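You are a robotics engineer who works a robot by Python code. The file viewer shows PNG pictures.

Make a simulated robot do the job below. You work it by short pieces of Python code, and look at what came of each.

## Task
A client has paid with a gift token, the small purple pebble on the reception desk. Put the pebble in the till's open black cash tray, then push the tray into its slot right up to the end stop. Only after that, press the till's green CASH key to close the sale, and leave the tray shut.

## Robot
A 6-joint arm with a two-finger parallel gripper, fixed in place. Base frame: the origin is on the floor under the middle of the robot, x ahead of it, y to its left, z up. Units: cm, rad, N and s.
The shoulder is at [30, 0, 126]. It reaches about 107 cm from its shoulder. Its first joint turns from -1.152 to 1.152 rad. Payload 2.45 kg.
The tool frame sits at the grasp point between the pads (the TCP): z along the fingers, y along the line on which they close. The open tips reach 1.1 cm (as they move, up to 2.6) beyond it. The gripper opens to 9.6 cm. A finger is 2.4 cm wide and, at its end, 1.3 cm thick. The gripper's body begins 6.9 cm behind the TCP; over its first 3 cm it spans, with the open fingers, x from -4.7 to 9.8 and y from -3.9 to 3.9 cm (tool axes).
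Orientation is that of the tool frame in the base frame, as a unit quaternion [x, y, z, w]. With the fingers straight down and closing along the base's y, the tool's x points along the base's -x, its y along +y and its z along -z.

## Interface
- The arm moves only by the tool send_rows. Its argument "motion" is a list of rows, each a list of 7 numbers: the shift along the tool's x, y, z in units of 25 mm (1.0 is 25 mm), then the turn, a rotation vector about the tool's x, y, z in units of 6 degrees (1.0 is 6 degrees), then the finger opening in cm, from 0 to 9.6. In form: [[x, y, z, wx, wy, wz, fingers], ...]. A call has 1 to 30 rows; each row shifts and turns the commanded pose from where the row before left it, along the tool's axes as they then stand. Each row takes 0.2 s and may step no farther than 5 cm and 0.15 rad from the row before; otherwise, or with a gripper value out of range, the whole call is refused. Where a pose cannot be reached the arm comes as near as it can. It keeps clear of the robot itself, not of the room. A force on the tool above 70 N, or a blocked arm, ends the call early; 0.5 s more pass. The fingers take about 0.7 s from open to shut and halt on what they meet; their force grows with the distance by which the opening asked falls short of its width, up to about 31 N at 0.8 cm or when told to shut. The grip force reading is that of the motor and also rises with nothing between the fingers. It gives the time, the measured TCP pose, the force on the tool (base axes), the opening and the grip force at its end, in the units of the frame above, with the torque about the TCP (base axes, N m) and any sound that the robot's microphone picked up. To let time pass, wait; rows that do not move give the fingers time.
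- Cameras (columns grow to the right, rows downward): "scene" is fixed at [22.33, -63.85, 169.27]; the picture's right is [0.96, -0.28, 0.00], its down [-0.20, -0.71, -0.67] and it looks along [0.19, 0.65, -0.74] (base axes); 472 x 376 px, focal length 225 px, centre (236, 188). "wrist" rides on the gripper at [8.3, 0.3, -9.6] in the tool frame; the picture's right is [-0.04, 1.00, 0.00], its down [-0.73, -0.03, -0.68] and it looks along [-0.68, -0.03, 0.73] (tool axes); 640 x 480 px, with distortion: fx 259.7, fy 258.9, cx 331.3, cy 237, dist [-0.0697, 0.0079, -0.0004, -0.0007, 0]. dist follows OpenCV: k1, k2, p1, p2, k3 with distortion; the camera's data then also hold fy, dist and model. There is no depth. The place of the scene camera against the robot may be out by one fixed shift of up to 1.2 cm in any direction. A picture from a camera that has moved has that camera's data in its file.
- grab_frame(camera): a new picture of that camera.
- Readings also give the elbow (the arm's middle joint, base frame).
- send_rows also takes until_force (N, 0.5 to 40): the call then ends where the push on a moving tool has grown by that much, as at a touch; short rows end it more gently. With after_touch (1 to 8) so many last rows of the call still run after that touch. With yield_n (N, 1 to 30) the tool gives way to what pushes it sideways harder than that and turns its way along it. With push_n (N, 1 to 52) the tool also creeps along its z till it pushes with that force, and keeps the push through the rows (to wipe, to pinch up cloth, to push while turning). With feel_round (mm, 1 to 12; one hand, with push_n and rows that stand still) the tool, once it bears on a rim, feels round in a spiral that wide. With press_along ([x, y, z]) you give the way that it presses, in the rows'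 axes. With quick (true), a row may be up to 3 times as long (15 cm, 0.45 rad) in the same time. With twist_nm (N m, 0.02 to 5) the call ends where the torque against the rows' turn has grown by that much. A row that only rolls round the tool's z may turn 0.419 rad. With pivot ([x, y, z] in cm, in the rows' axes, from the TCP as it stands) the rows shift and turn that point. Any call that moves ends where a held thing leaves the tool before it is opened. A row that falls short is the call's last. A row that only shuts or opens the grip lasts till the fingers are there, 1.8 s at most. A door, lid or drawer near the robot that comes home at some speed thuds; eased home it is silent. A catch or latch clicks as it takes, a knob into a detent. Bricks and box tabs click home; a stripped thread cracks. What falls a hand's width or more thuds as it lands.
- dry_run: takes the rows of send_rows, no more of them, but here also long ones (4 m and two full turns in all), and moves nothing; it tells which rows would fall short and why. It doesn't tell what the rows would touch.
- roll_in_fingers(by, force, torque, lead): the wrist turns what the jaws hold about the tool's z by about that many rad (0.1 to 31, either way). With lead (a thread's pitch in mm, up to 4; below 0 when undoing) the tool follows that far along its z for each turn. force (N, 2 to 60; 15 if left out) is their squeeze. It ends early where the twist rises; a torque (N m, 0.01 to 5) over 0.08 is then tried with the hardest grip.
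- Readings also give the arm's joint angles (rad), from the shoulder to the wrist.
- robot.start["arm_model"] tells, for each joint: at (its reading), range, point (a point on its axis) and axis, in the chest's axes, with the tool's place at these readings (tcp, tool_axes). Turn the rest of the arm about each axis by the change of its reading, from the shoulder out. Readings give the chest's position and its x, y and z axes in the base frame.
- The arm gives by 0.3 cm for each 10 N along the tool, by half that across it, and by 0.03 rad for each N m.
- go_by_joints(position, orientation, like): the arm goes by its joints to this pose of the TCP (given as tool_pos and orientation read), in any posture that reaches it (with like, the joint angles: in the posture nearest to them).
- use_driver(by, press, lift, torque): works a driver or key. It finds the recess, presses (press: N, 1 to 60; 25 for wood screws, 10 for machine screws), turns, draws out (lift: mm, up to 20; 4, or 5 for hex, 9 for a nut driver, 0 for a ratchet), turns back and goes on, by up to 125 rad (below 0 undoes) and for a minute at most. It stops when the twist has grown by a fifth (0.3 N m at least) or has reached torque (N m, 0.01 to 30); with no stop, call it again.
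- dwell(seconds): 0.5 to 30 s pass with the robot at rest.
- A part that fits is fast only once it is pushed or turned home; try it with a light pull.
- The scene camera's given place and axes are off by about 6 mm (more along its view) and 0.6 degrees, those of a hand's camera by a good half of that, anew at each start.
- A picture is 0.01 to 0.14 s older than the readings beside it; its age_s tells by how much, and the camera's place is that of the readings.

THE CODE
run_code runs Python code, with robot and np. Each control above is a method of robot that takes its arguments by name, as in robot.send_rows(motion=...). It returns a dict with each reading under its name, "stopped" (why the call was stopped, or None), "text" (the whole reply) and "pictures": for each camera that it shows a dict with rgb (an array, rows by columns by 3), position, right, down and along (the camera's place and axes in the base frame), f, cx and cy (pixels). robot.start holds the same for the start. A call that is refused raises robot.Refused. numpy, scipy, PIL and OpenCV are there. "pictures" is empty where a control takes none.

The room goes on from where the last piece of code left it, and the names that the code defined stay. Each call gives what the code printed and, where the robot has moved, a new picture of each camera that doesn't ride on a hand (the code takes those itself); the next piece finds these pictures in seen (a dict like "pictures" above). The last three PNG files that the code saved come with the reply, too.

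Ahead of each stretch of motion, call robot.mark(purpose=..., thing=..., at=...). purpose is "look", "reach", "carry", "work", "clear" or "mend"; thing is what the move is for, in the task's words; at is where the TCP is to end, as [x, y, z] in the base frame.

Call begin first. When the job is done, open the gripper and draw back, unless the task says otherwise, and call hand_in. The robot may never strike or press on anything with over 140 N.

Request:
begin()

```text
The code runs in /workdir/runs/start0.
t: 0.0
tool_pos: [102.23, 0.04, 88.38]
orientation: [0.0, 1.0, -0.001, -0.001]
contact_force: [0.3, 0.2, 0.0]
wrist_torque: [0.0, 0.02, -0.01]
width: 9.58
grip_force: 0.0
joint angles: [-0.002, 0.796, 0.0, 1.213, 0.0, -2.007, 0.002]
elbow: [65.08, 0.23, 97.81]
chest position: [30.13, -0.03, 125.9]
chest axes: [[1.0, 0.0, -0.0021], [0.0, 1.0, -0.0001], [0.0021, 0.0001, 1.0]]
at 0 s; pictures: scene
```

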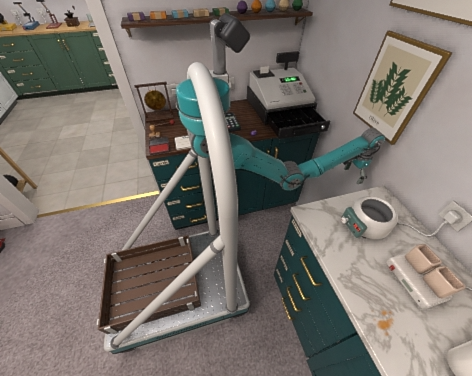

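```python
import numpy as np, cv2
from PIL import Image
s=robot.start
for k,v in s.items():
    if k not in('pictures',): print(k,v)
for k,v in s['pictures'].items():
    print(k,{a:b for a,b in v.items() if a!='rgb'})
r=robot.grab_frame(camera='wrist')
print(r['text'])
w=r['pictures']['wrist']
print({a:b for a,b in w.items() if a!='rgb'})
Image.fromarray(w['rgb']).save('w0.png')
sc=s['pictures']['scene']['rgb']
Image.fromarray(sc[40:200,200:380]).resize((1260,1120),Image.BICUBIC).save('s0.png')
Image.fromarray(sc).resize((1416,1128),Image.BICUBIC).save('s0f.png')
```

```text
stopped None
text t: 0.0
tool_pos: [102.23, 0.04, 88.38]
orientation: [0.0, 1.0, -0.001, -0.001]
contact_force: [0.3, 0.2, 0.0]
wrist_torque: [0.0, 0.02, -0.01]
width: 9.58
grip_force: 0.0
joint angles: [-0.002, 0.796, 0.0, 1.213, 0.0, -2.007, 0.002]
elbow: [65.08, 0.23, 97.81]
chest position: [30.13, -0.03, 125.9]
chest axes: [[1.0, 0.0, -0.0021], [0.0, 1.0, -0.0001], [0.0021, 0.0001, 1.0]]
t 0.0
tool_pos [102.23, 0.04, 88.38]
orientation [0.0, 1.0, -0.001, -0.001]
contact_force [0.3, 0.2, 0.0]
wrist_torque [0.0, 0.02, -0.01]
width 9.58
grip_force 0.0
joint angles [-0.002, 0.796, 0.0, 1.213, 0.0, -2.007, 0.002]
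elbow [65.08, 0.23, 97.81]
chest position [30.13, -0.03, 125.9]
chest axes [[1.0, 0.0, -0.0021], [0.0, 1.0, -0.0001], [0.0021, 0.0001, 1.0]]
arm_model {'at': [-0.00157, 0.79535, 0.0, 1.21265, 0.0, -2.00695, 0.00157], 'range': [[-1.11701, 1.11701], [-1.46608, 2.16421], [0.0, 0.0], [0.03491, 2.56563], [-2.86234, 2.86234], [-2.00713, 2.00713], [-3.00197, 3.00197]], 'point': [[-0.28, -0.02, 10.1], [-0.26, -0.01, 0.1], [9.3, 0.0, -9.23], [34.47, 0.04, -28.06], [47.65, 0.07, -26.4], [71.94, 0.1, -14.99], [71.97, 0.1, -21.99]], 'axis': [[0.0021, 0.0001, -1.0], [0.0016, -1.0, -0.0001], [0.0, 0.0, 0.0], [0.0016, -1.0, -0.0001], [0.9051, 0.0014, 0.4253], [0.0016, -1.0, -0.0001], [0.0031, 0.0001, -1.0]], 'slides': [False, False, False, False, False, False, False], 'tcp': [72.01, 0.11, -37.15], 'tool_axes': [[-1.0, 0.0, -0.0031], [0.0, 1.0, 0.0001], [0.0031, 0.0001, -1.0]]}
scene {'position': array([ 22.33, -63.85, 169.27]), 'right': array([ 0.9609, -0.2768,  0.    ]), 'down': array([-0.2047, -0.7109, -0.6729]), 'along': array([ 0.1862,  0.6466, -0.7398]), 'f': 225.2, 'cx': 236.0, 'cy': 188.0, 'age_s': 0.08}
wrist {'position': array([94.15,  0.57, 97.96]), 'right': array([ 4.240e-02,  9.991e-01, -4.000e-04]), 'down': array([ 0.7334, -0.0308,  0.679 ]), 'along': array([ 0.6784, -0.029 , -0.7341]), 'f': 259.7, 'cx': 331.3, 'cy': 237.0, 'fy': 258.9, 'dist': array([-0.0697,  0.0079, -0.0004, -0.0007,  0.    ]), 'model': 'radial', 'age_s': 0.095}
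taken
{'position': array([94.15,  0.57, 97.96]), 'right': array([ 4.240e-02,  9.991e-01, -4.000e-04]), 'down': array([ 0.7334, -0.0308,  0.679 ]), 'along': array([ 0.6784, -0.029 , -0.7341]), 'f': 259.7, 'cx': 331.3, 'cy': 237.0, 'fy': 258.9, 'dist': array([-0.0697,  0.0079, -0.0004, -0.0007,  0.    ]), 'model': 'radial', 'age_s': 0.095}
at 0 s; pictures: w0.png, s0.png, s0f.png
```

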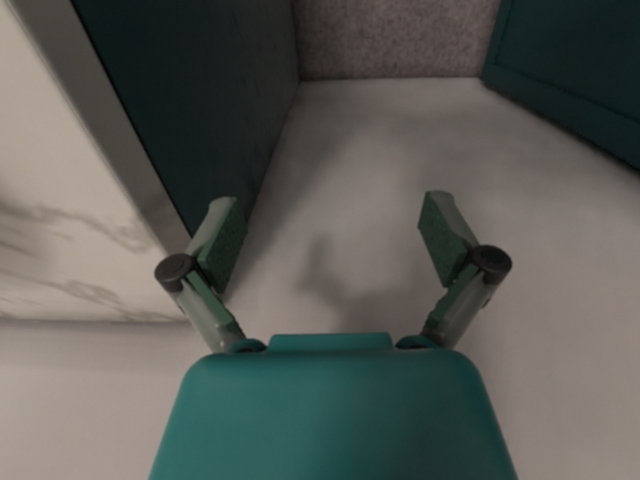

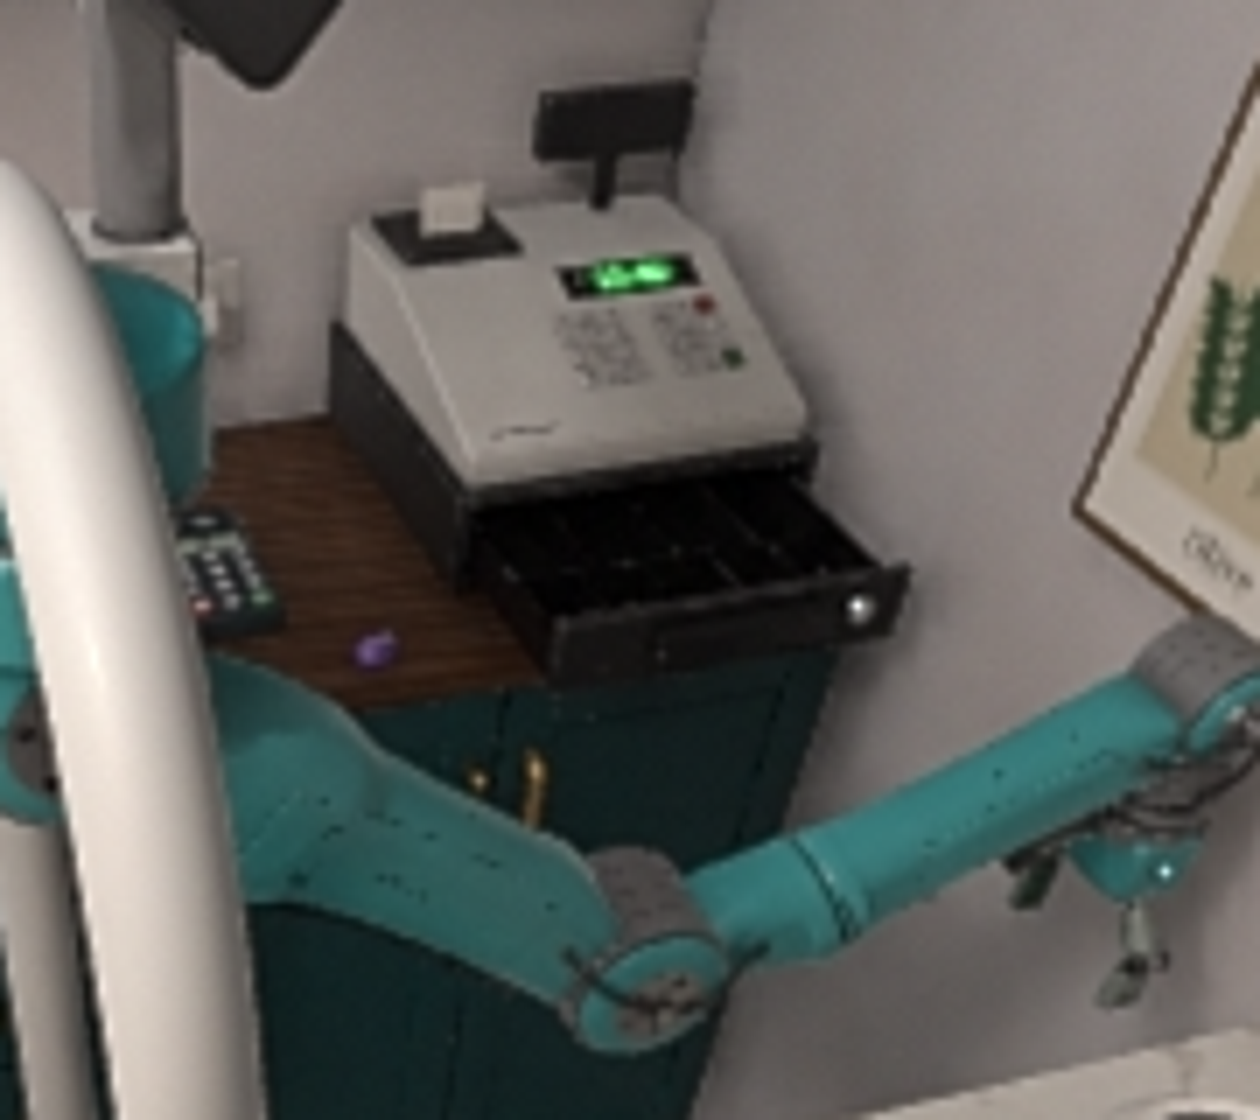

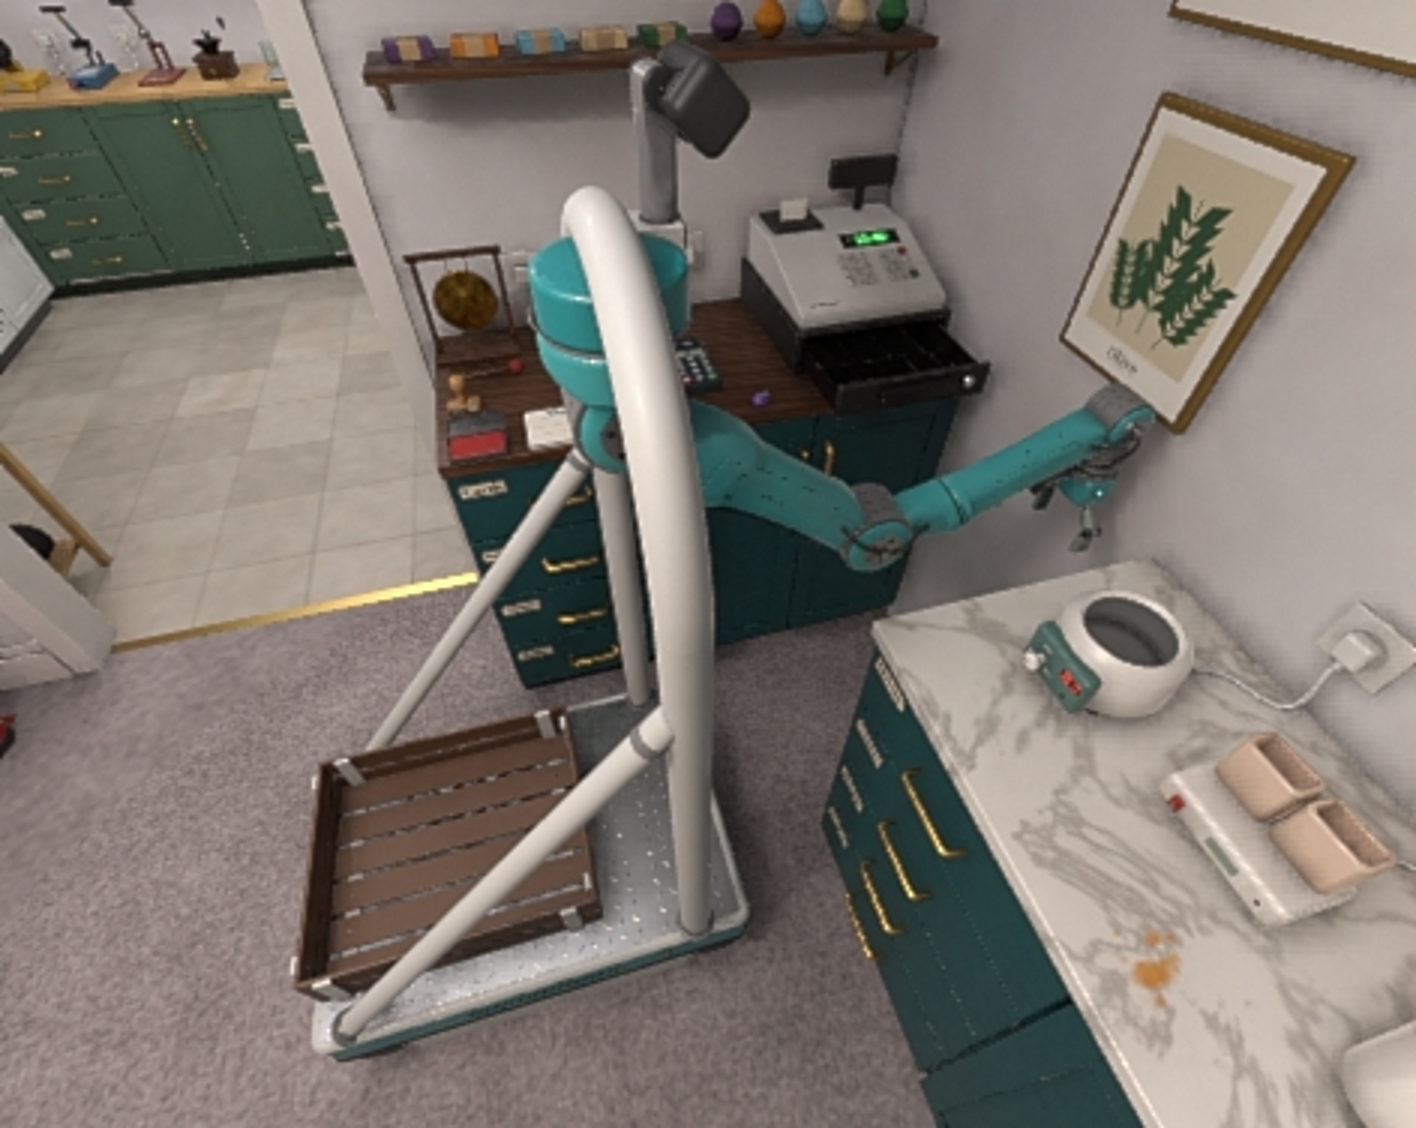

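```python
from scipy.spatial.transform import Rotation as R
np.set_printoptions(precision=2,suppress=True)
def ray(c,u,v):
    if 'dist' in c and c.get('dist') is not None:
        K=np.array([[c['f'],0,c['cx']],[0,c.get('fy',c['f']),c['cy']],[0,0,1]])
        p=cv2.undistortPointsIter(np.array([[[u,v]]],float),K,np.array(c['dist'],float),None,None,(3,100,1e-9))[0,0]
    else:
        p=[(u-c['cx'])/c['f'],(v-c['cy'])/c['f']]
    d=np.array(c['along'])+p[0]*np.array(c['right'])+p[1]*np.array(c['down'])
    return np.array(c['position'],float),d/np.linalg.norm(d)
def hit(c,u,v,ax,val):
    o,d=ray(c,u,v); return o+d*(val-o[ax])/d[ax]
def proj(c,P):
    P=np.array(P,float)-np.array(c['position']); 
    x,y,z=P@np.array(c['right']),P@np.array(c['down']),P@np.array(c['along'])
    x/=z;y/=z
    if 'dist' in c and c.get('dist') is not None:
        k1,k2,p1,p2,k3=c['dist']; r2=x*x+y*y; f=1+k1*r2+k2*r2*r2+k3*r2**3
        x,y=x*f+2*p1*x*y+p2*(r2+2*x*x),y*f+p1*(r2+2*y*y)+2*p2*x*y
    return np.array([c['cx']+c['f']*x,c['cy']+c.get('fy',c['f'])*y])
def tri(obs):
    A=np.zeros((3,3));b=np.zeros(3)
    rs=[ray(*o) for o in obs]
    for o,d in rs:
        M=np.eye(3)-np.outer(d,d);A+=M;b+=M@o
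    P=np.linalg.solve(A,b)
    return P,[float(np.linalg.norm(np.cross(P-o,d))) for o,d in rs]
S0=s['pictures']['scene']; W0=w
f3=lambda u,v:((u+.5)/3-.5,(v+.5)/3-.5)
z7=lambda u,v:(200+(u+.5)/7-.5,40+(v+.5)/7-.5)
print('desk bottom R',hit(S0,*f3(888,612),2,0),'L',hit(S0,*f3(528,688),2,0))
print('wrist desk bottom',hit(W0,481,80,2,0),'wall/floor',hit(W0,300,81,2,0),hit(W0,478,77,2,0))
for y in (50,55,60,65):
    print(y,hit(S0,*f3(441,472),1,y),hit(S0,*f3(830,413),1,y))
for z in (75,80,85,90,95):
    print(z,'peb',hit(S0,*z7(376,650),2,z),'till FL',hit(S0,*z7(462,590),2,z),'till BL',hit(S0,*z7(330,415),2,z))
print('marble corner',tri([(S0,*f3(1140,561)),(W0,195,320)]))
```

```text
desk bottom R [114.12  48.87   0.  ] L [ 1.03 52.23  0.  ]
wrist desk bottom [113.99  50.68   0.  ] wall/floor [112.8  -10.74   0.  ] [113.06  49.35   0.  ]
50 [ 0.1  50.   83.02] [83.15 50.   80.77]
55 [-0.88 55.   79.23] [85.82 55.   76.89]
60 [-1.85 60.   75.44] [88.49 60.   73.  ]
65 [-2.83 65.   71.66] [91.16 65.   69.11]
75 peb [73.34 67.72 75.  ] till FL [86.08 75.93 75.  ] till BL [ 84.64 118.31  75.  ]
80 peb [70.64 60.74 80.  ] till FL [82.7  68.51 80.  ] till BL [ 81.34 108.65  80.  ]
85 peb [67.93 53.76 85.  ] till FL [79.32 61.1  85.  ] till BL [78.03 98.99 85.  ]
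90 peb [65.22 46.79 90.  ] till FL [75.94 53.68 90.  ] till BL [74.73 89.32 90.  ]
95 peb [62.52 39.81 95.  ] till FL [72.56 46.27 95.  ] till BL [71.42 79.66 95.  ]
marble corner (array([111.71, -10.94,  87.58]), [0.35657834938824845, 0.3565783493882609])
at 0 s; pictures: none, as the robot has not moved
```

```python
for y in (62,65,68,71,74,77):
    print(y,'key',hit(S0,*z7(733,357),1,y),'baseTopFL',hit(S0,*z7(470,495),1,y),'baseTopFR',hit(S0,*z7(815,442),1,y))
for y in (42,45,48,51):
    print(y,'trayfront TL',hit(S0,*z7(556,620),1,y),'TR',hit(S0,*z7(908,567),1,y),'BL',hit(S0,*z7(550,690),1,y),'BR',hit(S0,*z7(892,630),1,y))
am=s['arm_model']; CH=np.array(s['chest position']); CA=np.array(s['chest axes']).T
q0=np.array(am['at']); 
def fk(q,links=False):
    T=np.eye(4); pts=[]
    for i in range(7):
        a=np.array(am['axis'][i]); p=np.array(am['point'][i])
        pts.append(CH+CA@(T[:3,:3]@p+T[:3,3]))
        if np.linalg.norm(a)<.5: continue
        Rm=R.from_rotvec(a/np.linalg.norm(a)*(q[i]-q0[i])).as_matrix()
        Ti=np.eye(4);Ti[:3,:3]=Rm;Ti[:3,3]=p-Rm@p
        T=T@Ti
    P=CH+CA@(T[:3,:3]@np.array(am['tcp'])+T[:3,3]); Rt=CA@T[:3,:3]@np.array(am['tool_axes']).T
    return (P,Rt,pts) if links else (P,Rt)
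from scipy.optimize import least_squares
idx=[0,1,3,4,5,6]
lo=np.array(am['range'])[idx,0];hi=np.array(am['range'])[idx,1]
def ik(P,Rt,qs=None):
    qs=q0 if qs is None else qs
    def f(x):
        q=np.zeros(7);q[idx]=x;p,r=fk(q)
        return np.r_[p-P,30*R.from_matrix(r@Rt.T).as_rotvec()]
    so=least_squares(f,np.clip(qs[idx],lo+1e-4,hi-1e-4),bounds=(lo,hi))
    q=np.zeros(7);q[idx]=so.x
    return q,np.linalg.norm(so.fun)
print(fk(q0))
def ori(yaw,tilt,roll=0):
    # fingers down, tilted outward by tilt toward heading yaw; roll about tool z (deg)
    R0=np.array([[-1,0,0],[0,1,0],[0,0,-1.]])
    return R.from_euler('z',yaw,degrees=True).as_matrix()@R.from_euler('y',-tilt,degrees=True).as_matrix()@R0@R.from_euler('z',roll,degrees=True).as_matrix()
for P,o in [((69,57,84),(55,0)),((69,57,84),(90,0)),((69,57,96),(60,10)),((66,52,100),(60,20)),((92,55,88),(45,0)),((92,55,98),(45,0)),((92,55,98),(45,15))]:
    q,e=ik(np.array(P,float),ori(*o));print(P,o,q,round(e,2),fk(q,1)[2][3])
```

```text
62 key [104.2   62.   104.38] baseTopFL [79.48 62.   94.48] baseTopFR [115.48  62.    94.61]
65 key [106.15  65.   102.84] baseTopFL [80.84 65.   92.7 ] baseTopFR [117.7   65.    92.83]
68 key [108.11  68.   101.29] baseTopFL [82.21 68.   90.92] baseTopFR [119.92  68.    91.05]
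71 key [110.06  71.    99.74] baseTopFL [83.57 71.   89.14] baseTopFR [122.14  71.    89.27]
74 key [112.01  74.    98.2 ] baseTopFL [84.93 74.   87.35] baseTopFR [124.36  74.    87.49]
77 key [113.96  77.    96.65] baseTopFL [86.29 77.   85.57] baseTopFR [126.58  77.    85.71]
42 trayfront TL [79.68 42.   93.41] TR [114.07  42.    92.76] BL [80.21 42.   86.13] BR [114.7   42.    86.08]
45 trayfront TL [81.31 45.   91.26] TR [116.67  45.    90.6 ] BL [81.86 45.   83.77] BR [117.32  45.    83.72]
48 trayfront TL [82.93 48.   89.11] TR [119.27  48.    88.43] BL [83.5  48.   81.41] BR [119.93  48.    81.37]
51 trayfront TL [84.56 51.   86.96] TR [121.87  51.    86.26] BL [85.14 51.   79.06] BR [122.55  51.    79.01]
(array([102.06,   0.08,  88.6 ]), array([[-1.,  0.,  0.],
       [-0.,  1.,  0.],
       [-0.,  0., -1.]]))
(69, 57, 84) (55, 0) [-0.97  0.69  0.    1.3   0.   -1.98  0.01] 0.0 [47.61 25.81 94.13]
(69, 57, 84) (90, 0) [-0.97  0.69  0.    1.3   0.   -1.98 -0.6 ] 0.0 [47.61 25.81 94.13]
(69, 57, 96) (60, 10) [-0.96  0.71  0.    1.54  0.02 -2.01 -0.07] 2.74 [48.11 26.27 94.8 ]
(66, 52, 100) (60, 20) [-0.95  0.56  0.    1.89  0.04 -2.01 -0.07] 3.71 [45.52 21.93 90.35]
(92, 55, 88) (45, 0) [-0.72  1.29  0.    0.2   0.   -1.48 -0.06] 0.09 [ 62.74  29.07 117.62]
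(92, 55, 98) (45, 0) [-0.72  1.25  0.    0.53  0.   -1.78 -0.06] 0.0 [ 62.47  28.83 115.89]
(92, 55, 98) (45, 15) [-0.72  1.01  0.    1.01  0.02 -1.76 -0.06] 0.0 [ 59.9   26.31 105.93]
at 0 s; pictures: none, as the robot has not moved
```

```python
def mintilt(P,yaw=None):
    P=np.array(P,float)
    yw=np.degrees(np.arctan2(P[1],P[0]-30)) if yaw is None else yaw
    for t in range(0,90,2):
        q,e=ik(P,ori(yw,t))
        if e<.05 and q[5]>-1.97: return round(yw),t,q,fk(q,1)[2][3]
for P in [(66,49,88.5),(69,57,84),(63,45,98),(62,43,102),(80,25,100),(85,20,98),(90,48,93),(90,48,103),(80,48,104),(95,36,92),(95,56,92),(102,60,105)]:
    print(P,mintilt(P))
def camat(P,Rt):
    Rw=R.from_quat(s['orientation']).as_matrix()
    c=dict(W0)
    for k in('right','down','along'): c[k]=Rt@Rw.T@W0[k]
    c['position']=np.array(P)+Rt@Rw.T@(W0['position']-np.array(s['tool_pos']))
    return c
for P,o in [((80,25,100),(40,22)),((76,28,101),(45,25)),((61,42,100),(54,36))]:
    c=camat(P,ori(*o));print(P,c['position'],[proj(c,X) for X in[(66,49,88.5),(78,38,96),(110,38,96),(78,57,96),(103,62,104)]])
```

```text
(66, 49, 88.5) (54, 20, array([-0.94,  0.39,  0.  ,  1.89,  0.  , -1.94, -0.  ]), array([42.27, 16.77, 86.47]))
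(69, 57, 84) (56, 2, array([-0.97,  0.67,  0.  ,  1.33,  0.  , -1.96, -0.  ]), array([47.28, 25.32, 93.56]))
(63, 45, 98) (54, 36, array([-0.94,  0.32,  0.  ,  2.24,  0.  , -1.94, -0.  ]), array([40.52, 14.41, 85.05]))
(62, 43, 102) (53, 42, array([-0.93,  0.31,  0.  ,  2.37,  0.  , -1.95, -0.  ]), array([40.45, 14.11, 84.93]))
(80, 25, 100) (27, 38, array([-0.46,  0.34,  0.  ,  2.27,  0.  , -1.95, -0.  ]), array([46.78,  8.39, 85.48]))
(85, 20, 98) (20, 34, array([-0.35,  0.38,  0.  ,  2.15,  0.  , -1.94, -0.  ]), array([49.09,  6.94, 86.24]))
(90, 48, 93) (39, 0, array([-0.67,  0.96,  0.  ,  1.  ,  0.  , -1.96, -0.  ]), array([ 60.26,  24.23, 103.95]))
(90, 48, 103) (39, 18, array([-0.67,  0.9 ,  0.  ,  1.38,  0.  , -1.96, -0.  ]), array([ 59.12,  23.32, 101.56]))
(80, 48, 104) (44, 32, array([-0.76,  0.67,  0.  ,  1.83,  0.  , -1.94, -0.  ]), array([52.12, 21.26, 93.6 ]))
(95, 36, 92) (29, 6, array([-0.51,  0.82,  0.  ,  1.24,  0.  , -1.96, -0.  ]), array([60.92, 17.13, 98.8 ]))
(95, 56, 92) (41, 8, array([-0.71,  1.21,  0.  ,  0.45,  0.  , -1.53, -0.  ]), array([ 62.59,  28.1 , 114.32]))
(102, 60, 105) (40, 26, array([-0.69,  1.39,  0.  ,  0.35,  0.  , -1.29, -0.  ]), array([ 64.11,  28.45, 122.18]))
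(80, 25, 100) [ 71.17  18.26 105.83] [array([632.53, 127.66]), array([473.35, 216.15]), array([280.92, 293.46]), array([542.22, 261.41]), array([411.15, 343.83])]
(76, 28, 101) [ 67.59  20.31 106.25] [array([553.3 , 135.97]), array([397.75, 211.55]), array([236.8 , 278.31]), array([476.83, 254.96]), array([363.64, 328.42])]
(61, 42, 100) [ 53.43  32.45 102.98] [array([329.83, 124.66]), array([133.61, 204.39]), array([ 77.02, 247.79]), array([298.2 , 236.47]), array([229.13, 295.06])]
at 0 s; pictures: none, as the robot has not moved
```

```python
from scipy.spatial.transform import Slerp
from scipy.interpolate import CubicSpline, PchipInterpolator
last={'r':s}
def pose(r=None):
    r=r or last['r']; return np.array(r['tool_pos'],float),R.from_quat(r['orientation']).as_matrix()
def torows(ps,start=None):
    P,Rt=start or pose(); rows=[]
    for p,r,g in ps:
        rows.append([*(Rt.T@(np.array(p)-P)/2.5),*(R.from_matrix(Rt.T@r).as_rotvec()/np.radians(6)),float(g)])
        P,Rt=np.array(p,float),r
    return [[float(x) for x in r] for r in rows]
def path(wps,g0,step=3.0,rstep=.10,start=None,ease=True,n=None):
    # smooth path through waypoints (P,R,grip)
    P,Rt=start or pose(); Ps=[P]+[np.array(w_[0],float) for w_ in wps]; Rs=[Rt]+[w_[1] for w_ in wps]; G=[g0]+[w_[2] for w_ in wps]
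    d=[0]
    for i in range(1,len(Ps)):
        d.append(d[-1]+max(np.linalg.norm(Ps[i]-Ps[i-1])/step,np.linalg.norm(R.from_matrix(Rs[i-1].T@Rs[i]).as_rotvec())/rstep,1e-3))
    d=np.array(d); n=n or int(np.ceil(d[-1]*(1.15 if ease else 1)))+(1 if ease else 0)
    t=np.arange(1,n+1)/n
    if ease: t=.45*t+.55*(3*t*t-2*t**3)
    t=np.clip(t*d[-1],0,d[-1])
    sp=PchipInterpolator(d,np.array(Ps)) if len(Ps)>2 else (lambda x:Ps[0]+(Ps[1]-Ps[0])*x/d[-1])
    sl=Slerp(d,R.from_matrix(np.array(Rs)))
    return [(sp(x),sl(x).as_matrix(),float(np.interp(x,d,G))) for x in t]
def check(ps):
    q=np.array(last['r']['joint angles'])
    for p,r,g in ps:
        q,e=ik(p,r,q); print(p,q,round(e,2),fk(q,1)[2][3])
def go(ps,**kw):
    r=robot.send_rows(motion=torows(ps),**kw); last['r']=r
    print(r['text']); print('err',pose()[0]-ps[-1][0],np.degrees(R.from_matrix(pose()[1]@ps[-1][1].T).as_rotvec()))
    return r
def wrist(name,sc=2,gam=1.0):
    c=robot.grab_frame(camera='wrist')['pictures']['wrist']
    im=(255*(c['rgb']/255.)**gam).astype(np.uint8)
    Image.fromarray(im).resize((640*sc,480*sc),Image.BICUBIC).save(name+'.png'); return c
def crop(c,name,u0,v0,u1,v1,k,gam=1.0):
    im=(255*(c['rgb'][v0:v1,u0:u1]/255.)**gam).astype(np.uint8)
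    Image.fromarray(im).resize(((u1-u0)*k,(v1-v0)*k),Image.BICUBIC).save(name+'.png')
    return lambda u,v:(u0+(u+.5)/k-.5,v0+(v+.5)/k-.5)
A=np.array([76,25,102.]);
ps=path([((90,12,96.5),ori(16,28),9.6),(A,ori(42,42),8.0)],9.6)
check(ps)
print(robot.dry_run(motion=torows(ps))['text'])
```

```text
[101.41   0.87  89.04] [-0.01  0.77  0.    1.28  0.   -2.01 -0.01] 0.19 [63.72  0.35 96.79]
[100.3    1.97  89.91] [-0.03  0.73  0.    1.37  0.01 -2.01 -0.01] 0.57 [62.48  0.79 95.42]
[98.95  3.31 90.93] [-0.04  0.68  0.    1.48  0.02 -2.01 -0.02] 0.84 [60.98  1.29 93.92]
[97.38  4.86 92.06] [-0.06  0.63  0.    1.6   0.03 -2.01 -0.03] 0.92 [59.33  1.85 92.42]
[95.64  6.56 93.24] [-0.09  0.58  0.    1.71  0.04 -2.01 -0.04] 0.81 [57.63  2.43 91.04]
[93.75  8.4  94.43] [-0.12  0.54  0.    1.83  0.04 -2.01 -0.05] 0.48 [55.94  3.04 89.81]
[91.75 10.33 95.58] [-0.15  0.49  0.    1.93  0.05 -2.01 -0.06] 0.0 [54.3   3.65 88.73]
[89.68 12.3  96.66] [-0.19  0.45  0.    2.03  0.06 -1.98 -0.07] 0.0 [52.48  4.18 87.66]
[87.59 14.29 97.67] [-0.21  0.42  0.    2.1   0.09 -1.99 -0.09] 0.0 [51.38  4.61 87.08]
[85.5  16.25 98.61] [-0.24  0.4   0.    2.16  0.12 -2.   -0.1 ] 0.0 [50.34  5.02 86.57]
[83.48 18.14 99.46] [-0.27  0.38  0.    2.22  0.15 -2.   -0.11] 0.0 [49.35  5.41 86.13]
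[ 81.57  19.91 100.2 ] [-0.3   0.36  0.    2.27  0.18 -2.   -0.12] 0.0 [48.43  5.78 85.74]
[ 79.81  21.53 100.83] [-0.33  0.34  0.    2.31  0.2  -1.99 -0.13] 0.0 [47.59  6.11 85.41]
[ 78.26  22.94 101.34] [-0.36  0.33  0.    2.34  0.21 -1.99 -0.14] 0.0 [46.84  6.4  85.14]
[ 76.97  24.12 101.73] [-0.39  0.31  0.    2.37  0.23 -1.98 -0.15] 0.0 [46.22  6.62 84.92]
[ 76.  25. 102.] [-0.41  0.3   0.    2.38  0.24 -1.97 -0.15] 0.0 [45.74  6.79 84.76]
would fall short: row 2, 3 (row 2: joint 5 at its end (1 is at the shoulder); short by 1.9 cm and 0.052 rad; another posture of the arm reaches the last pose)
at 0 s; pictures: scene
```

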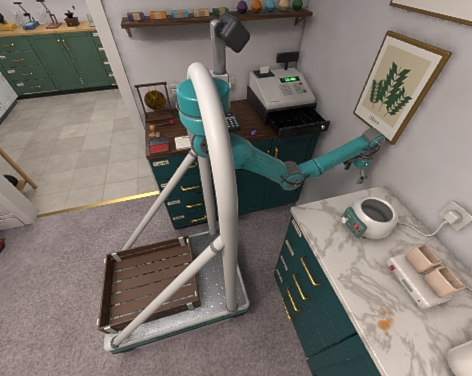

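```python
def jpath(q1,g0,g1,n,q_from=None):
    qa=np.array(last['r']['joint angles']) if q_from is None else q_from
    t=np.arange(1,n+1)/n; t=.45*t+.55*(3*t*t-2*t**3)
    return [(*fk(qa+(q1-qa)*x),g0+(g1-g0)*x) for x in t], fk(qa)
qA,e=ik(A,ori(42,44));print(qA,e)
ps,st=jpath(qA,9.6,7.0,15)
for p in ps: print(p[0])
rows=torows(ps,st)
d=robot.dry_run(motion=rows)['text'];print(d, np.abs(np.array(rows)).max(0))
if 'short' not in d or 'no row' in d.lower():
    robot.mark(purpose='reach',thing='purple pebble',at=[76,25,102])
    r=robot.send_rows(motion=rows);last['r']=r;print(r['text'])
    W1=wrist('w1',2,.7)
```

```text
[-0.4   0.28  0.    2.4   0.24 -1.93 -0.16] 3.85707422938612e-14
[101.81   1.35  88.95]
[101.35   3.01  89.36]
[100.65   5.    89.91]
[99.66  7.23 90.61]
[98.35  9.6  91.45]
[96.7  12.03 92.42]
[94.71 14.4  93.5 ]
[92.42 16.64 94.68]
[89.91 18.67 95.9 ]
[87.25 20.44 97.15]
[84.56 21.91 98.36]
[81.96 23.08 99.5 ]
[ 79.58  23.97 100.51]
[ 77.55  24.6  101.36]
[ 76.  25. 102.]
every row is in reach [0.4  1.17 0.71 0.24 0.59 0.57 9.5 ]
t: 4.0
tool_pos: [76.27, 25.11, 101.85]
orientation: [-0.333, 0.866, 0.135, 0.347]
contact_force: [-1.2, 0.4, -0.3]
wrist_torque: [-0.01, -0.02, -0.01]
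width: 7.06
grip_force: 0.1
joint angles: [-0.4, 0.286, 0.0, 2.395, 0.248, -1.932, -0.155]
elbow: [45.24, 6.4, 84.67]
joints allow a turn about the tool's z of: [3.142, -2.793]
chest position: [30.09, 0.01, 125.91]
chest axes: [[1.0, 0.0, -0.0018], [0.0, 1.0, -0.0004], [0.0018, 0.0004, 1.0]]
at 4 s; pictures: scene, w1.png
```

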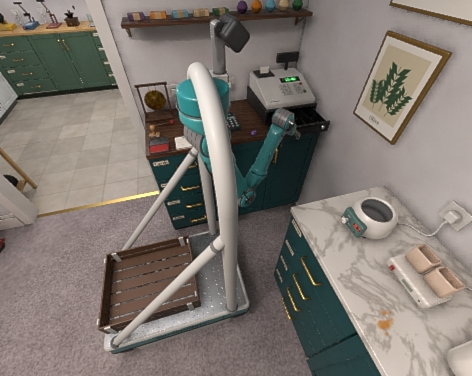

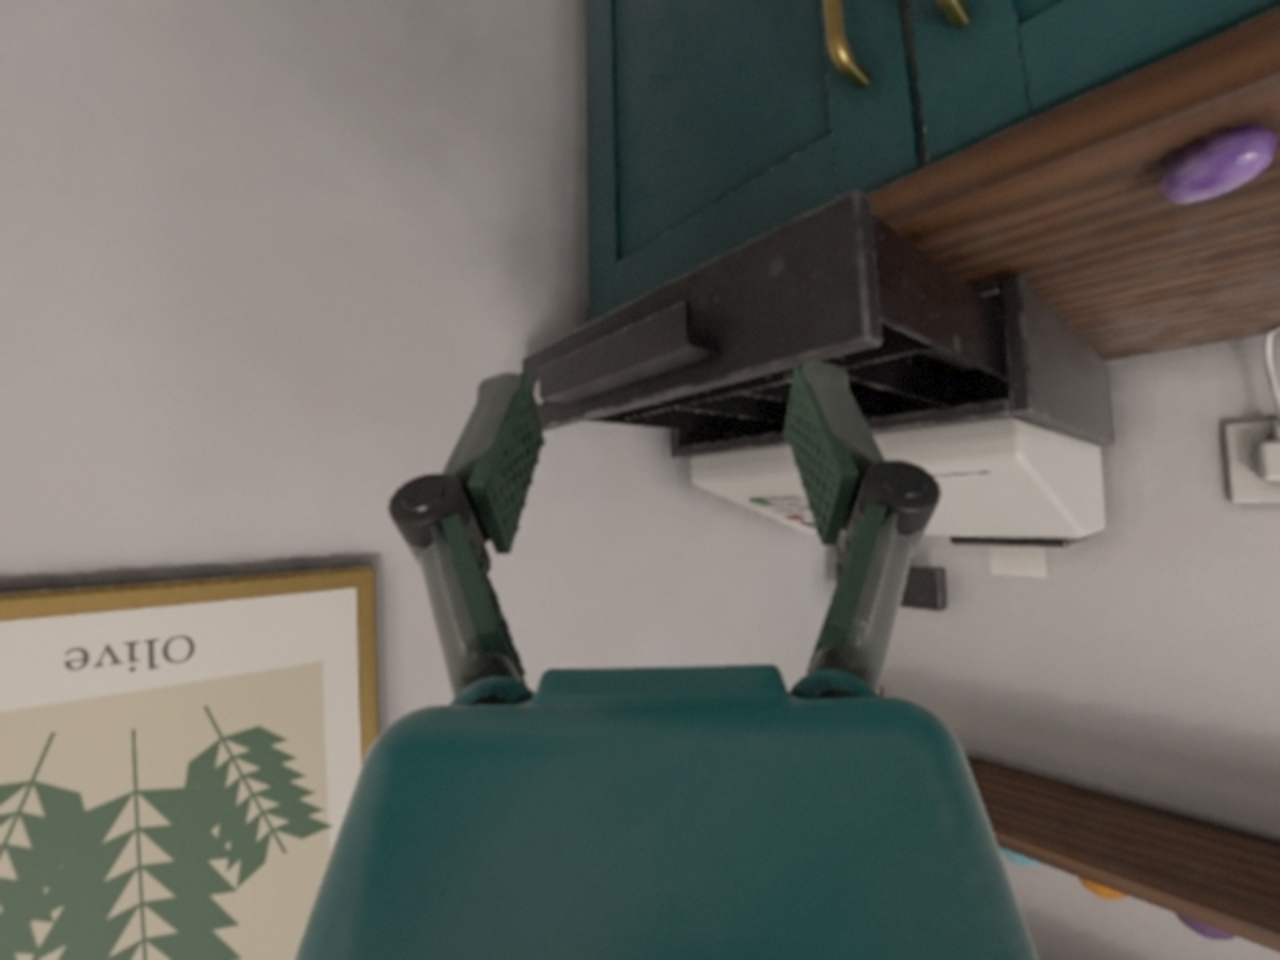

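```python
h2=lambda u,v:((u+.5)/2-.5,(v+.5)/2-.5)
for n,a,b in [('peb',(376,650),(1218,165)),('trayTL',(556,620),(876,345)),('trayBL',(550,690),(860,195)),('trayBR',(892,630),(525,360)),('baseFLb',(462,590),(1020,278)),('baseFLt',(470,495),(1025,415)),('baseFRt',(815,442),(673,455)),('baseBLb',(330,415),(1108,358)),('baseBLt',(333,322),(1113,443)),('key',(733,357),(760,503)),('red',(704,303),(797,519))]:
    print(n,tri([(S0,*z7(*a)),(W1,*h2(*b))]))
m=crop(W1,'c1',540,40,640,130,10,.7)
m2=crop(W1,'c2',250,80,570,290,4,.5)
```

```text
peb (array([65.59, 47.77, 89.27]), [0.029351814267622657, 0.02935181426760524])
trayTL (array([77.17, 37.67, 96.54]), [0.14637226560288746, 0.14637226560288688])
trayBL (array([76.94, 36.54, 90.39]), [0.272573713143225, 0.272573713143251])
trayBR (array([111.47,  38.31,  89.  ]), [0.012378942275539083, 0.012378942275528697])
baseFLb (array([75.25, 53.01, 90.15]), [0.48982118304371053, 0.48982118304373057])
baseFLt (array([76.23, 55.65, 98.13]), [0.37817623038030124, 0.3781762303803302])
baseFRt (array([112.18,  57.42,  97.25]), [0.08439681861898644, 0.08439681861899212])
baseBLb (array([75.77, 93.15, 87.82]), [0.33868692096856157, 0.3386869209685696])
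baseBLt (array([76.02, 93.78, 97.66]), [0.2195780297125318, 0.21957802971254867])
key (array([105.68,  64.66, 103.13]), [0.21599782103041404, 0.2159978210304132])
red (array([105.61,  71.63, 105.3 ]), [0.30977194474566666, 0.3097719447456551])
at 4 s; pictures: c1.png, c2.png
```

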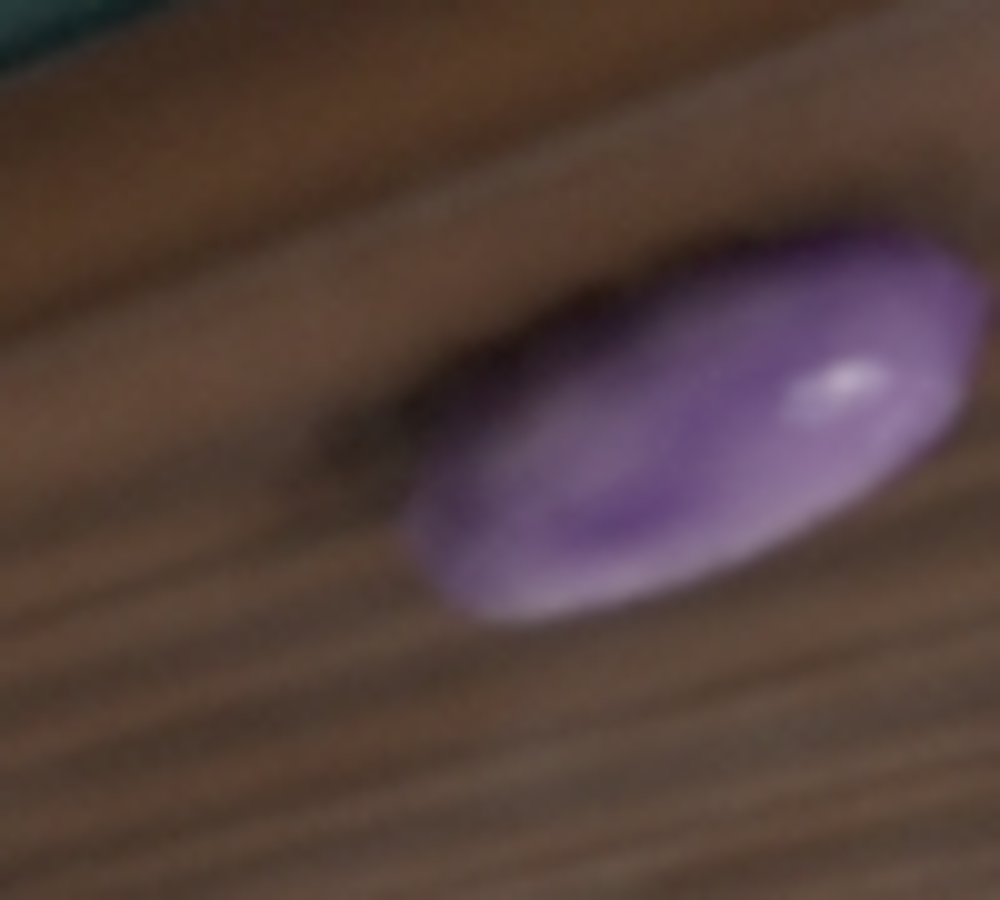

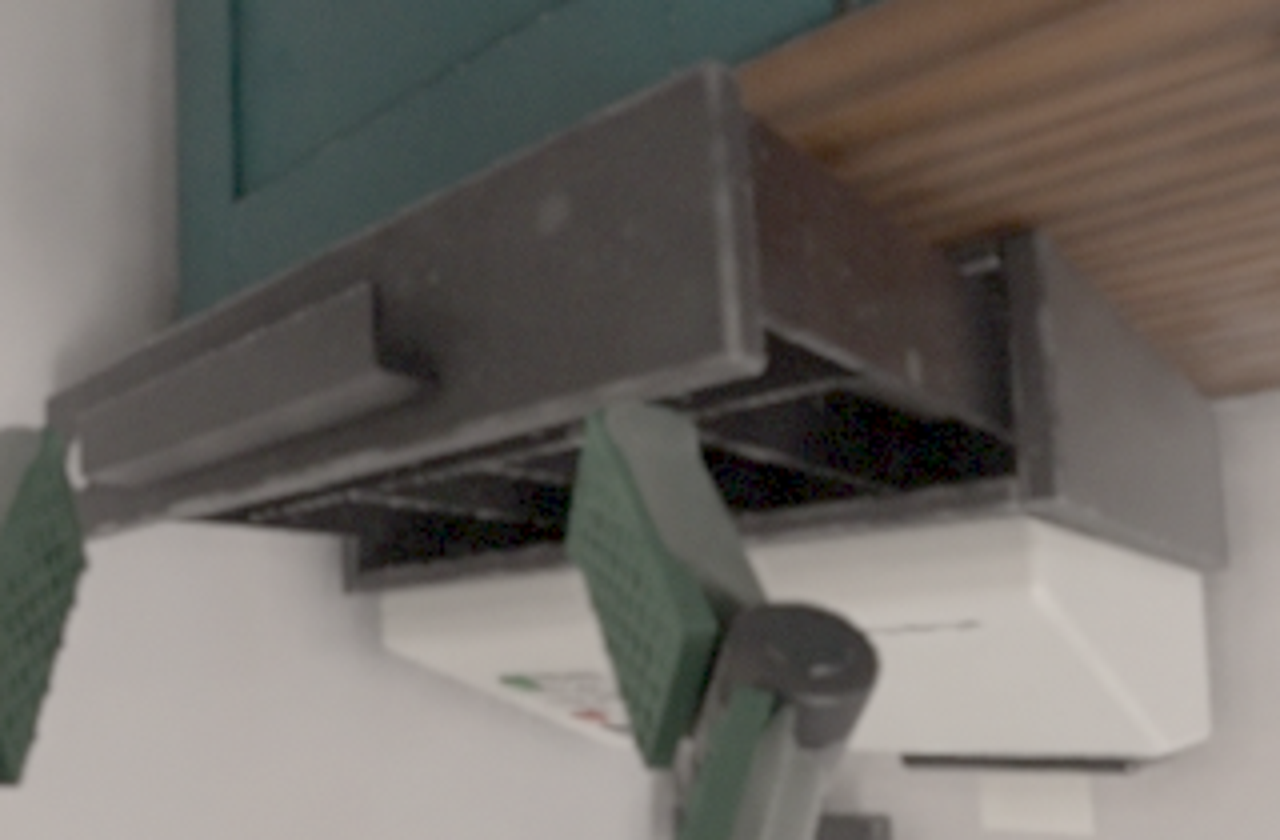

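```python
B=np.array([63.5,43.5,97.5])
ps=path([((68,35,101),ori(50,42),6.6),(B,ori(56,36),6.2)],7.0)
check(ps)
d=robot.dry_run(motion=torows(ps))['text'];print(d)
if 'every row' in d:
    robot.mark(purpose='reach',thing='purple pebble',at=B.tolist())
    go(ps); W2=wrist('w2',2,.7)
```

```text
[ 75.23  26.14 101.84] [-0.43  0.28  0.    2.4   0.24 -1.94 -0.15] 0.0 [44.76  6.8  84.4 ]
[ 73.8   27.63 101.78] [-0.48  0.28  0.    2.41  0.22 -1.94 -0.14] 0.0 [44.19  7.34 84.29]
[ 72.13  29.5  101.65] [-0.53  0.27  0.    2.42  0.19 -1.95 -0.12] 0.0 [43.52  8.01 84.19]
[ 70.39  31.64 101.43] [-0.6   0.27  0.    2.42  0.17 -1.95 -0.11] 0.0 [42.83  8.75 84.12]
[ 68.71  33.93 101.15] [-0.66  0.26  0.    2.41  0.14 -1.95 -0.09] 0.0 [42.18  9.55 84.1 ]
[ 67.2   36.27 100.74] [-0.73  0.27  0.    2.39  0.11 -1.95 -0.08] 0.0 [41.79 10.55 84.23]
[65.88 38.54 99.97] [-0.79  0.28  0.    2.36  0.09 -1.96 -0.07] 0.0 [41.41 11.49 84.37]
[64.81 40.6  99.02] [-0.83  0.29  0.    2.33  0.07 -1.95 -0.06] 0.0 [41.01 12.21 84.47]
[64.01 42.3  98.14] [-0.87  0.29  0.    2.29  0.06 -1.94 -0.05] 0.0 [40.7  12.78 84.56]
[63.5 43.5 97.5] [-0.89  0.3   0.    2.26  0.05 -1.94 -0.05] 0.0 [40.52 13.19 84.64]
every row is in reach
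t: 6.6
tool_pos: [63.36, 43.57, 97.37]
orientation: [-0.447, 0.839, 0.145, 0.275]
contact_force: [-0.3, 0.4, 0.5]
wrist_torque: [-0.03, -0.03, 0.0]
width: 6.28
grip_force: 0.1
joint angles: [-0.899, 0.293, 0.0, 2.276, 0.047, -1.937, -0.049]
elbow: [40.35, 13.32, 84.92]
joints allow a turn about the tool's z of: [2.967, -2.967]
chest position: [30.23, 0.11, 125.88]
chest axes: [[1.0, 0.0, -0.0017], [0.0, 1.0, -0.0006], [0.0017, 0.0006, 1.0]]
err [-0.14  0.07 -0.13] [ 0.1  -0.24  0.05]
at 7 s; pictures: scene, w2.png
```

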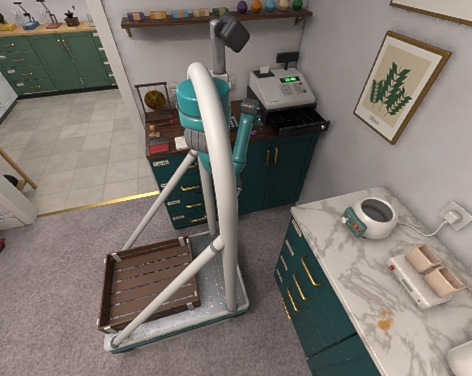

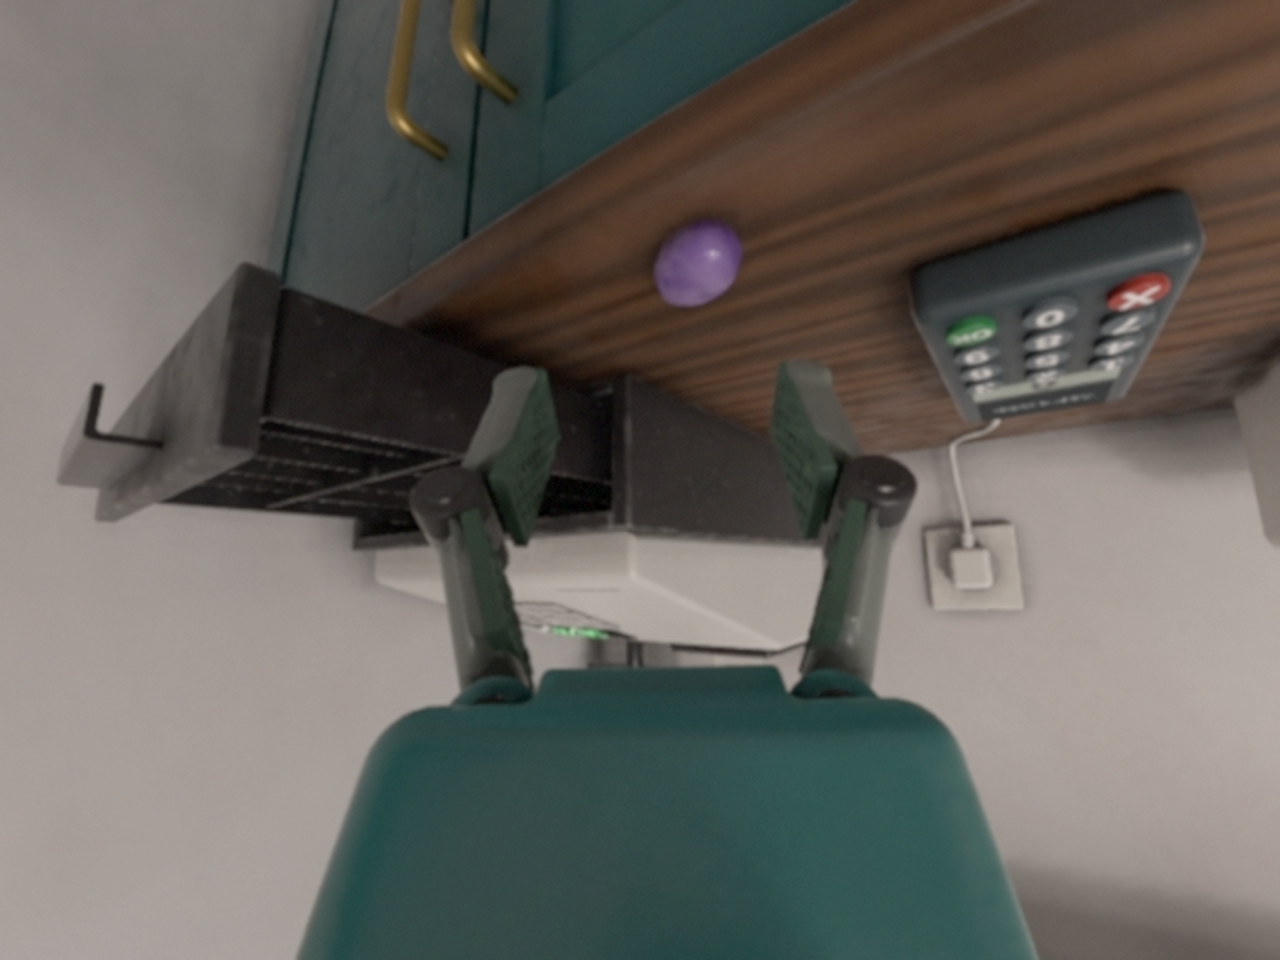

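```python
def contour(c,box):
    u0,v0,u1,v1=box;k=6
    im=cv2.resize(c['rgb'][v0:v1,u0:u1].astype(np.float32),None,fx=k,fy=k,interpolation=cv2.INTER_CUBIC)
    im=cv2.GaussianBlur(im,(0,0),3)
    sc_=(im[...,2]-im[...,1])/(im.sum(2)/3+15)
    m=(sc_>0.06).astype(np.uint8)
    cs,_=cv2.findContours(m,cv2.RETR_EXTERNAL,cv2.CHAIN_APPROX_NONE)
    cc=max(cs,key=cv2.contourArea); cc=cv2.convexHull(cc)
    vis=np.clip(255*(np.clip(im,0,255)/255)**.6,0,255).astype(np.uint8).copy(); cv2.drawContours(vis,[cc],-1,(0,255,0),1)
    cc=cc[:,0,:]
    return np.c_[u0+(cc[:,0]+.5)/k-.5,v0+(cc[:,1]+.5)/k-.5],vis
c1,v1=contour(W1,(560,45,640,125));c2,v2=contour(W2,(310,92,390,172))
Image.fromarray(np.hstack([v1,v2])).save('c1.png')
R1=[ray(W1,*p) for p in c1];R2=[ray(W2,*p) for p in c2]
def res(x):
    C=x[:3];M=np.diag(1/x[3:6])@R.from_euler('z',-x[6]).as_matrix()
    out=[]
    for o,d in R1+R2:
        o_=M@(o-C);d_=M@d;d_/=np.linalg.norm(d_)
        out.append(np.linalg.norm(np.cross(o_,d_))-1)
    return out
for a in (0,.8,1.6,2.4):
    so=least_squares(res,[65.6,47.8,89.3,1.8,1.3,1,a]);print(so.x,np.degrees(so.x[6]),np.std(so.fun))
for n,a,b in [('trayTL',(876,345),(222,447)),('trayTLback',(884,343),(255,455)),('trayBL',(860,195),(243,263)),('baseFLb',(1020,278),(630,376)),('baseFLt',(1025,415),(630,528)),('baseFRt',(673,455),(353,548)),('handleBL',(686,302),(95,384)),('handleTL',(690,343),(86,433)),('handleroot',(720,352),(163,445)),('gold',(868,83),(445,155)),('sidetop',(882,325),(262,420)),('socket',(1222,420),(924,528))]:
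    print(n,tri([(W1,*h2(*a)),(W2,*h2(*b))]))
m2=crop(W2,'c2',20,120,340,300,4,.45)
```

```text
[65.6  48.9  88.7   2.17  1.56  1.37  0.44] 25.432848980648924 0.025241489051288802
[65.6  48.9  88.7   2.17  1.56  1.37  0.44] 25.432828505198938 0.025241489054824647
[65.6  48.9  88.7   1.56  2.17  1.37  2.01] 115.43282844183123 0.025241489038764744
[65.6  48.9  88.7   1.56  2.17  1.37 -4.27] -244.56714983521326 0.025241489042947766
trayTL (array([77.09, 37.85, 96.29]), [0.19105484342453374, 0.19105484342451745])
trayTLback (array([77.18, 38.79, 96.19]), [0.005233270436676764, 0.0052332704366999825])
trayBL (array([77.16, 37.58, 89.57]), [0.10016019766214437, 0.10016019766215749])
baseFLb (array([75.81, 57.35, 88.14]), [0.11387596321811115, 0.11387596321812801])
baseFLt (array([76.44, 57.99, 97.58]), [0.08986213583571914, 0.08986213583572354])
baseFRt (array([111.93,  57.09,  97.24]), [0.011466539638857213, 0.011466539638856568])
handleBL (array([85.76, 34.95, 92.53]), [0.009375816515303843, 0.00937581651530833])
handleTL (array([85.61, 34.98, 94.7 ]), [0.07467758593591421, 0.07467758593594635])
handleroot (array([85.87, 37.51, 94.67]), [0.07076559582917617, 0.07076559582916159])
gold (array([80.34, 46.38, 76.82]), [0.0736525387351582, 0.07365253873513142])
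sidetop (array([77.26, 38.92, 95.1 ]), [0.201678709993486, 0.20167870999345586])
socket (array([66.09, 97.55, 95.87]), [0.0958608428558933, 0.09586084285589459])
at 7 s; pictures: c1.png, c2.png
```

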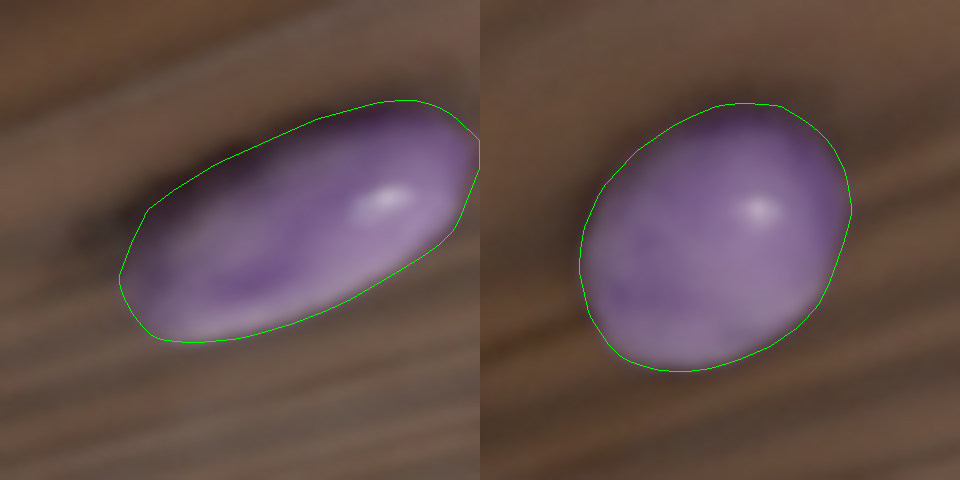

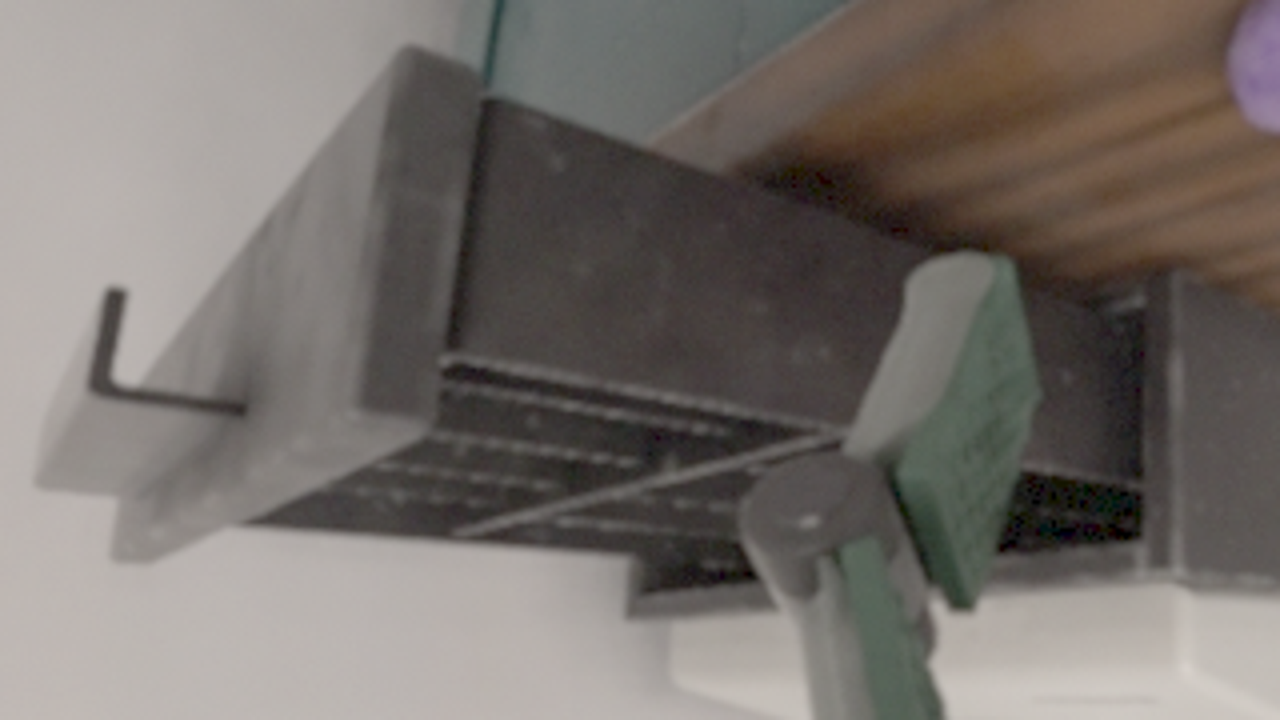

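```python
def projN(c,P):
    P=P-np.array(c['position']); x,y,z=P@c['right'],P@c['down'],P@c['along'];x=x/z;y=y/z
    if c.get('dist') is not None:
        k1,k2,p1,p2,k3=c['dist']; r2=x*x+y*y; f=1+k1*r2+k2*r2*r2
        x,y=x*f+2*p1*x*y+p2*(r2+2*x*x),y*f+p1*(r2+2*y*y)+2*p2*x*y
    return (c['cx']+c['f']*x).astype(np.float32),(c['cy']+c.get('fy',c['f'])*y).astype(np.float32)
def ortho(c,xs,ys,z):
    X,Y=np.meshgrid(xs,ys);P=np.dstack([X,Y,np.zeros_like(X)+(z(X,Y) if callable(z) else z)]);u,v=projN(c,P)
    return cv2.remap(c['rgb'],u,v,cv2.INTER_CUBIC)
xs=np.arange(69,74,.05);ys=np.arange(44.5,56,.05)
for z in np.arange(86.8,89.2,.2):
    a,b=[ortho(c,xs,ys,z)[...,0].astype(np.float32).mean(1) for c in(W1,W2)]
    from scipy.ndimage import gaussian_filter1d as gf
    a=gf(a,2)-gf(a,25);b=gf(b,2)-gf(b,25);print(round(z,1),round(np.corrcoef(a,b)[0,1],2),end=' | ')
xs=np.arange(48,80,.05);ys=np.arange(70,38,-.05)
Image.fromarray((255*(np.hstack([ortho(c,xs,ys,87.9) for c in(W1,W2)])/255)**.6).astype(np.uint8)).save('c1.png')
def totool(c,r):
    P,Rt=pose(r);d=dict(c);d['position']=Rt.T@(c['position']-P)
    for k in('right','down','along'):d[k]=Rt.T@c[k]
    return d
T2=totool(W2,last['r']);print(T2['position'])
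m3=crop(W2,'c2',190,165,470,295,5,.6)
```

```text
86.8 0.29 | 87.0 0.44 | 87.2 0.64 | 87.4 0.75 | 87.6 0.8 | 87.8 0.88 | 88.0 0.84 | 88.2 0.57 | 88.4 0.23 | 88.6 -0.07 | 88.8 -0.36 | 89.0 -0.56 | 89.2 -0.68 | [ 8.13  0.15 -9.66]
at 7 s; pictures: c1.png, c2.png
```

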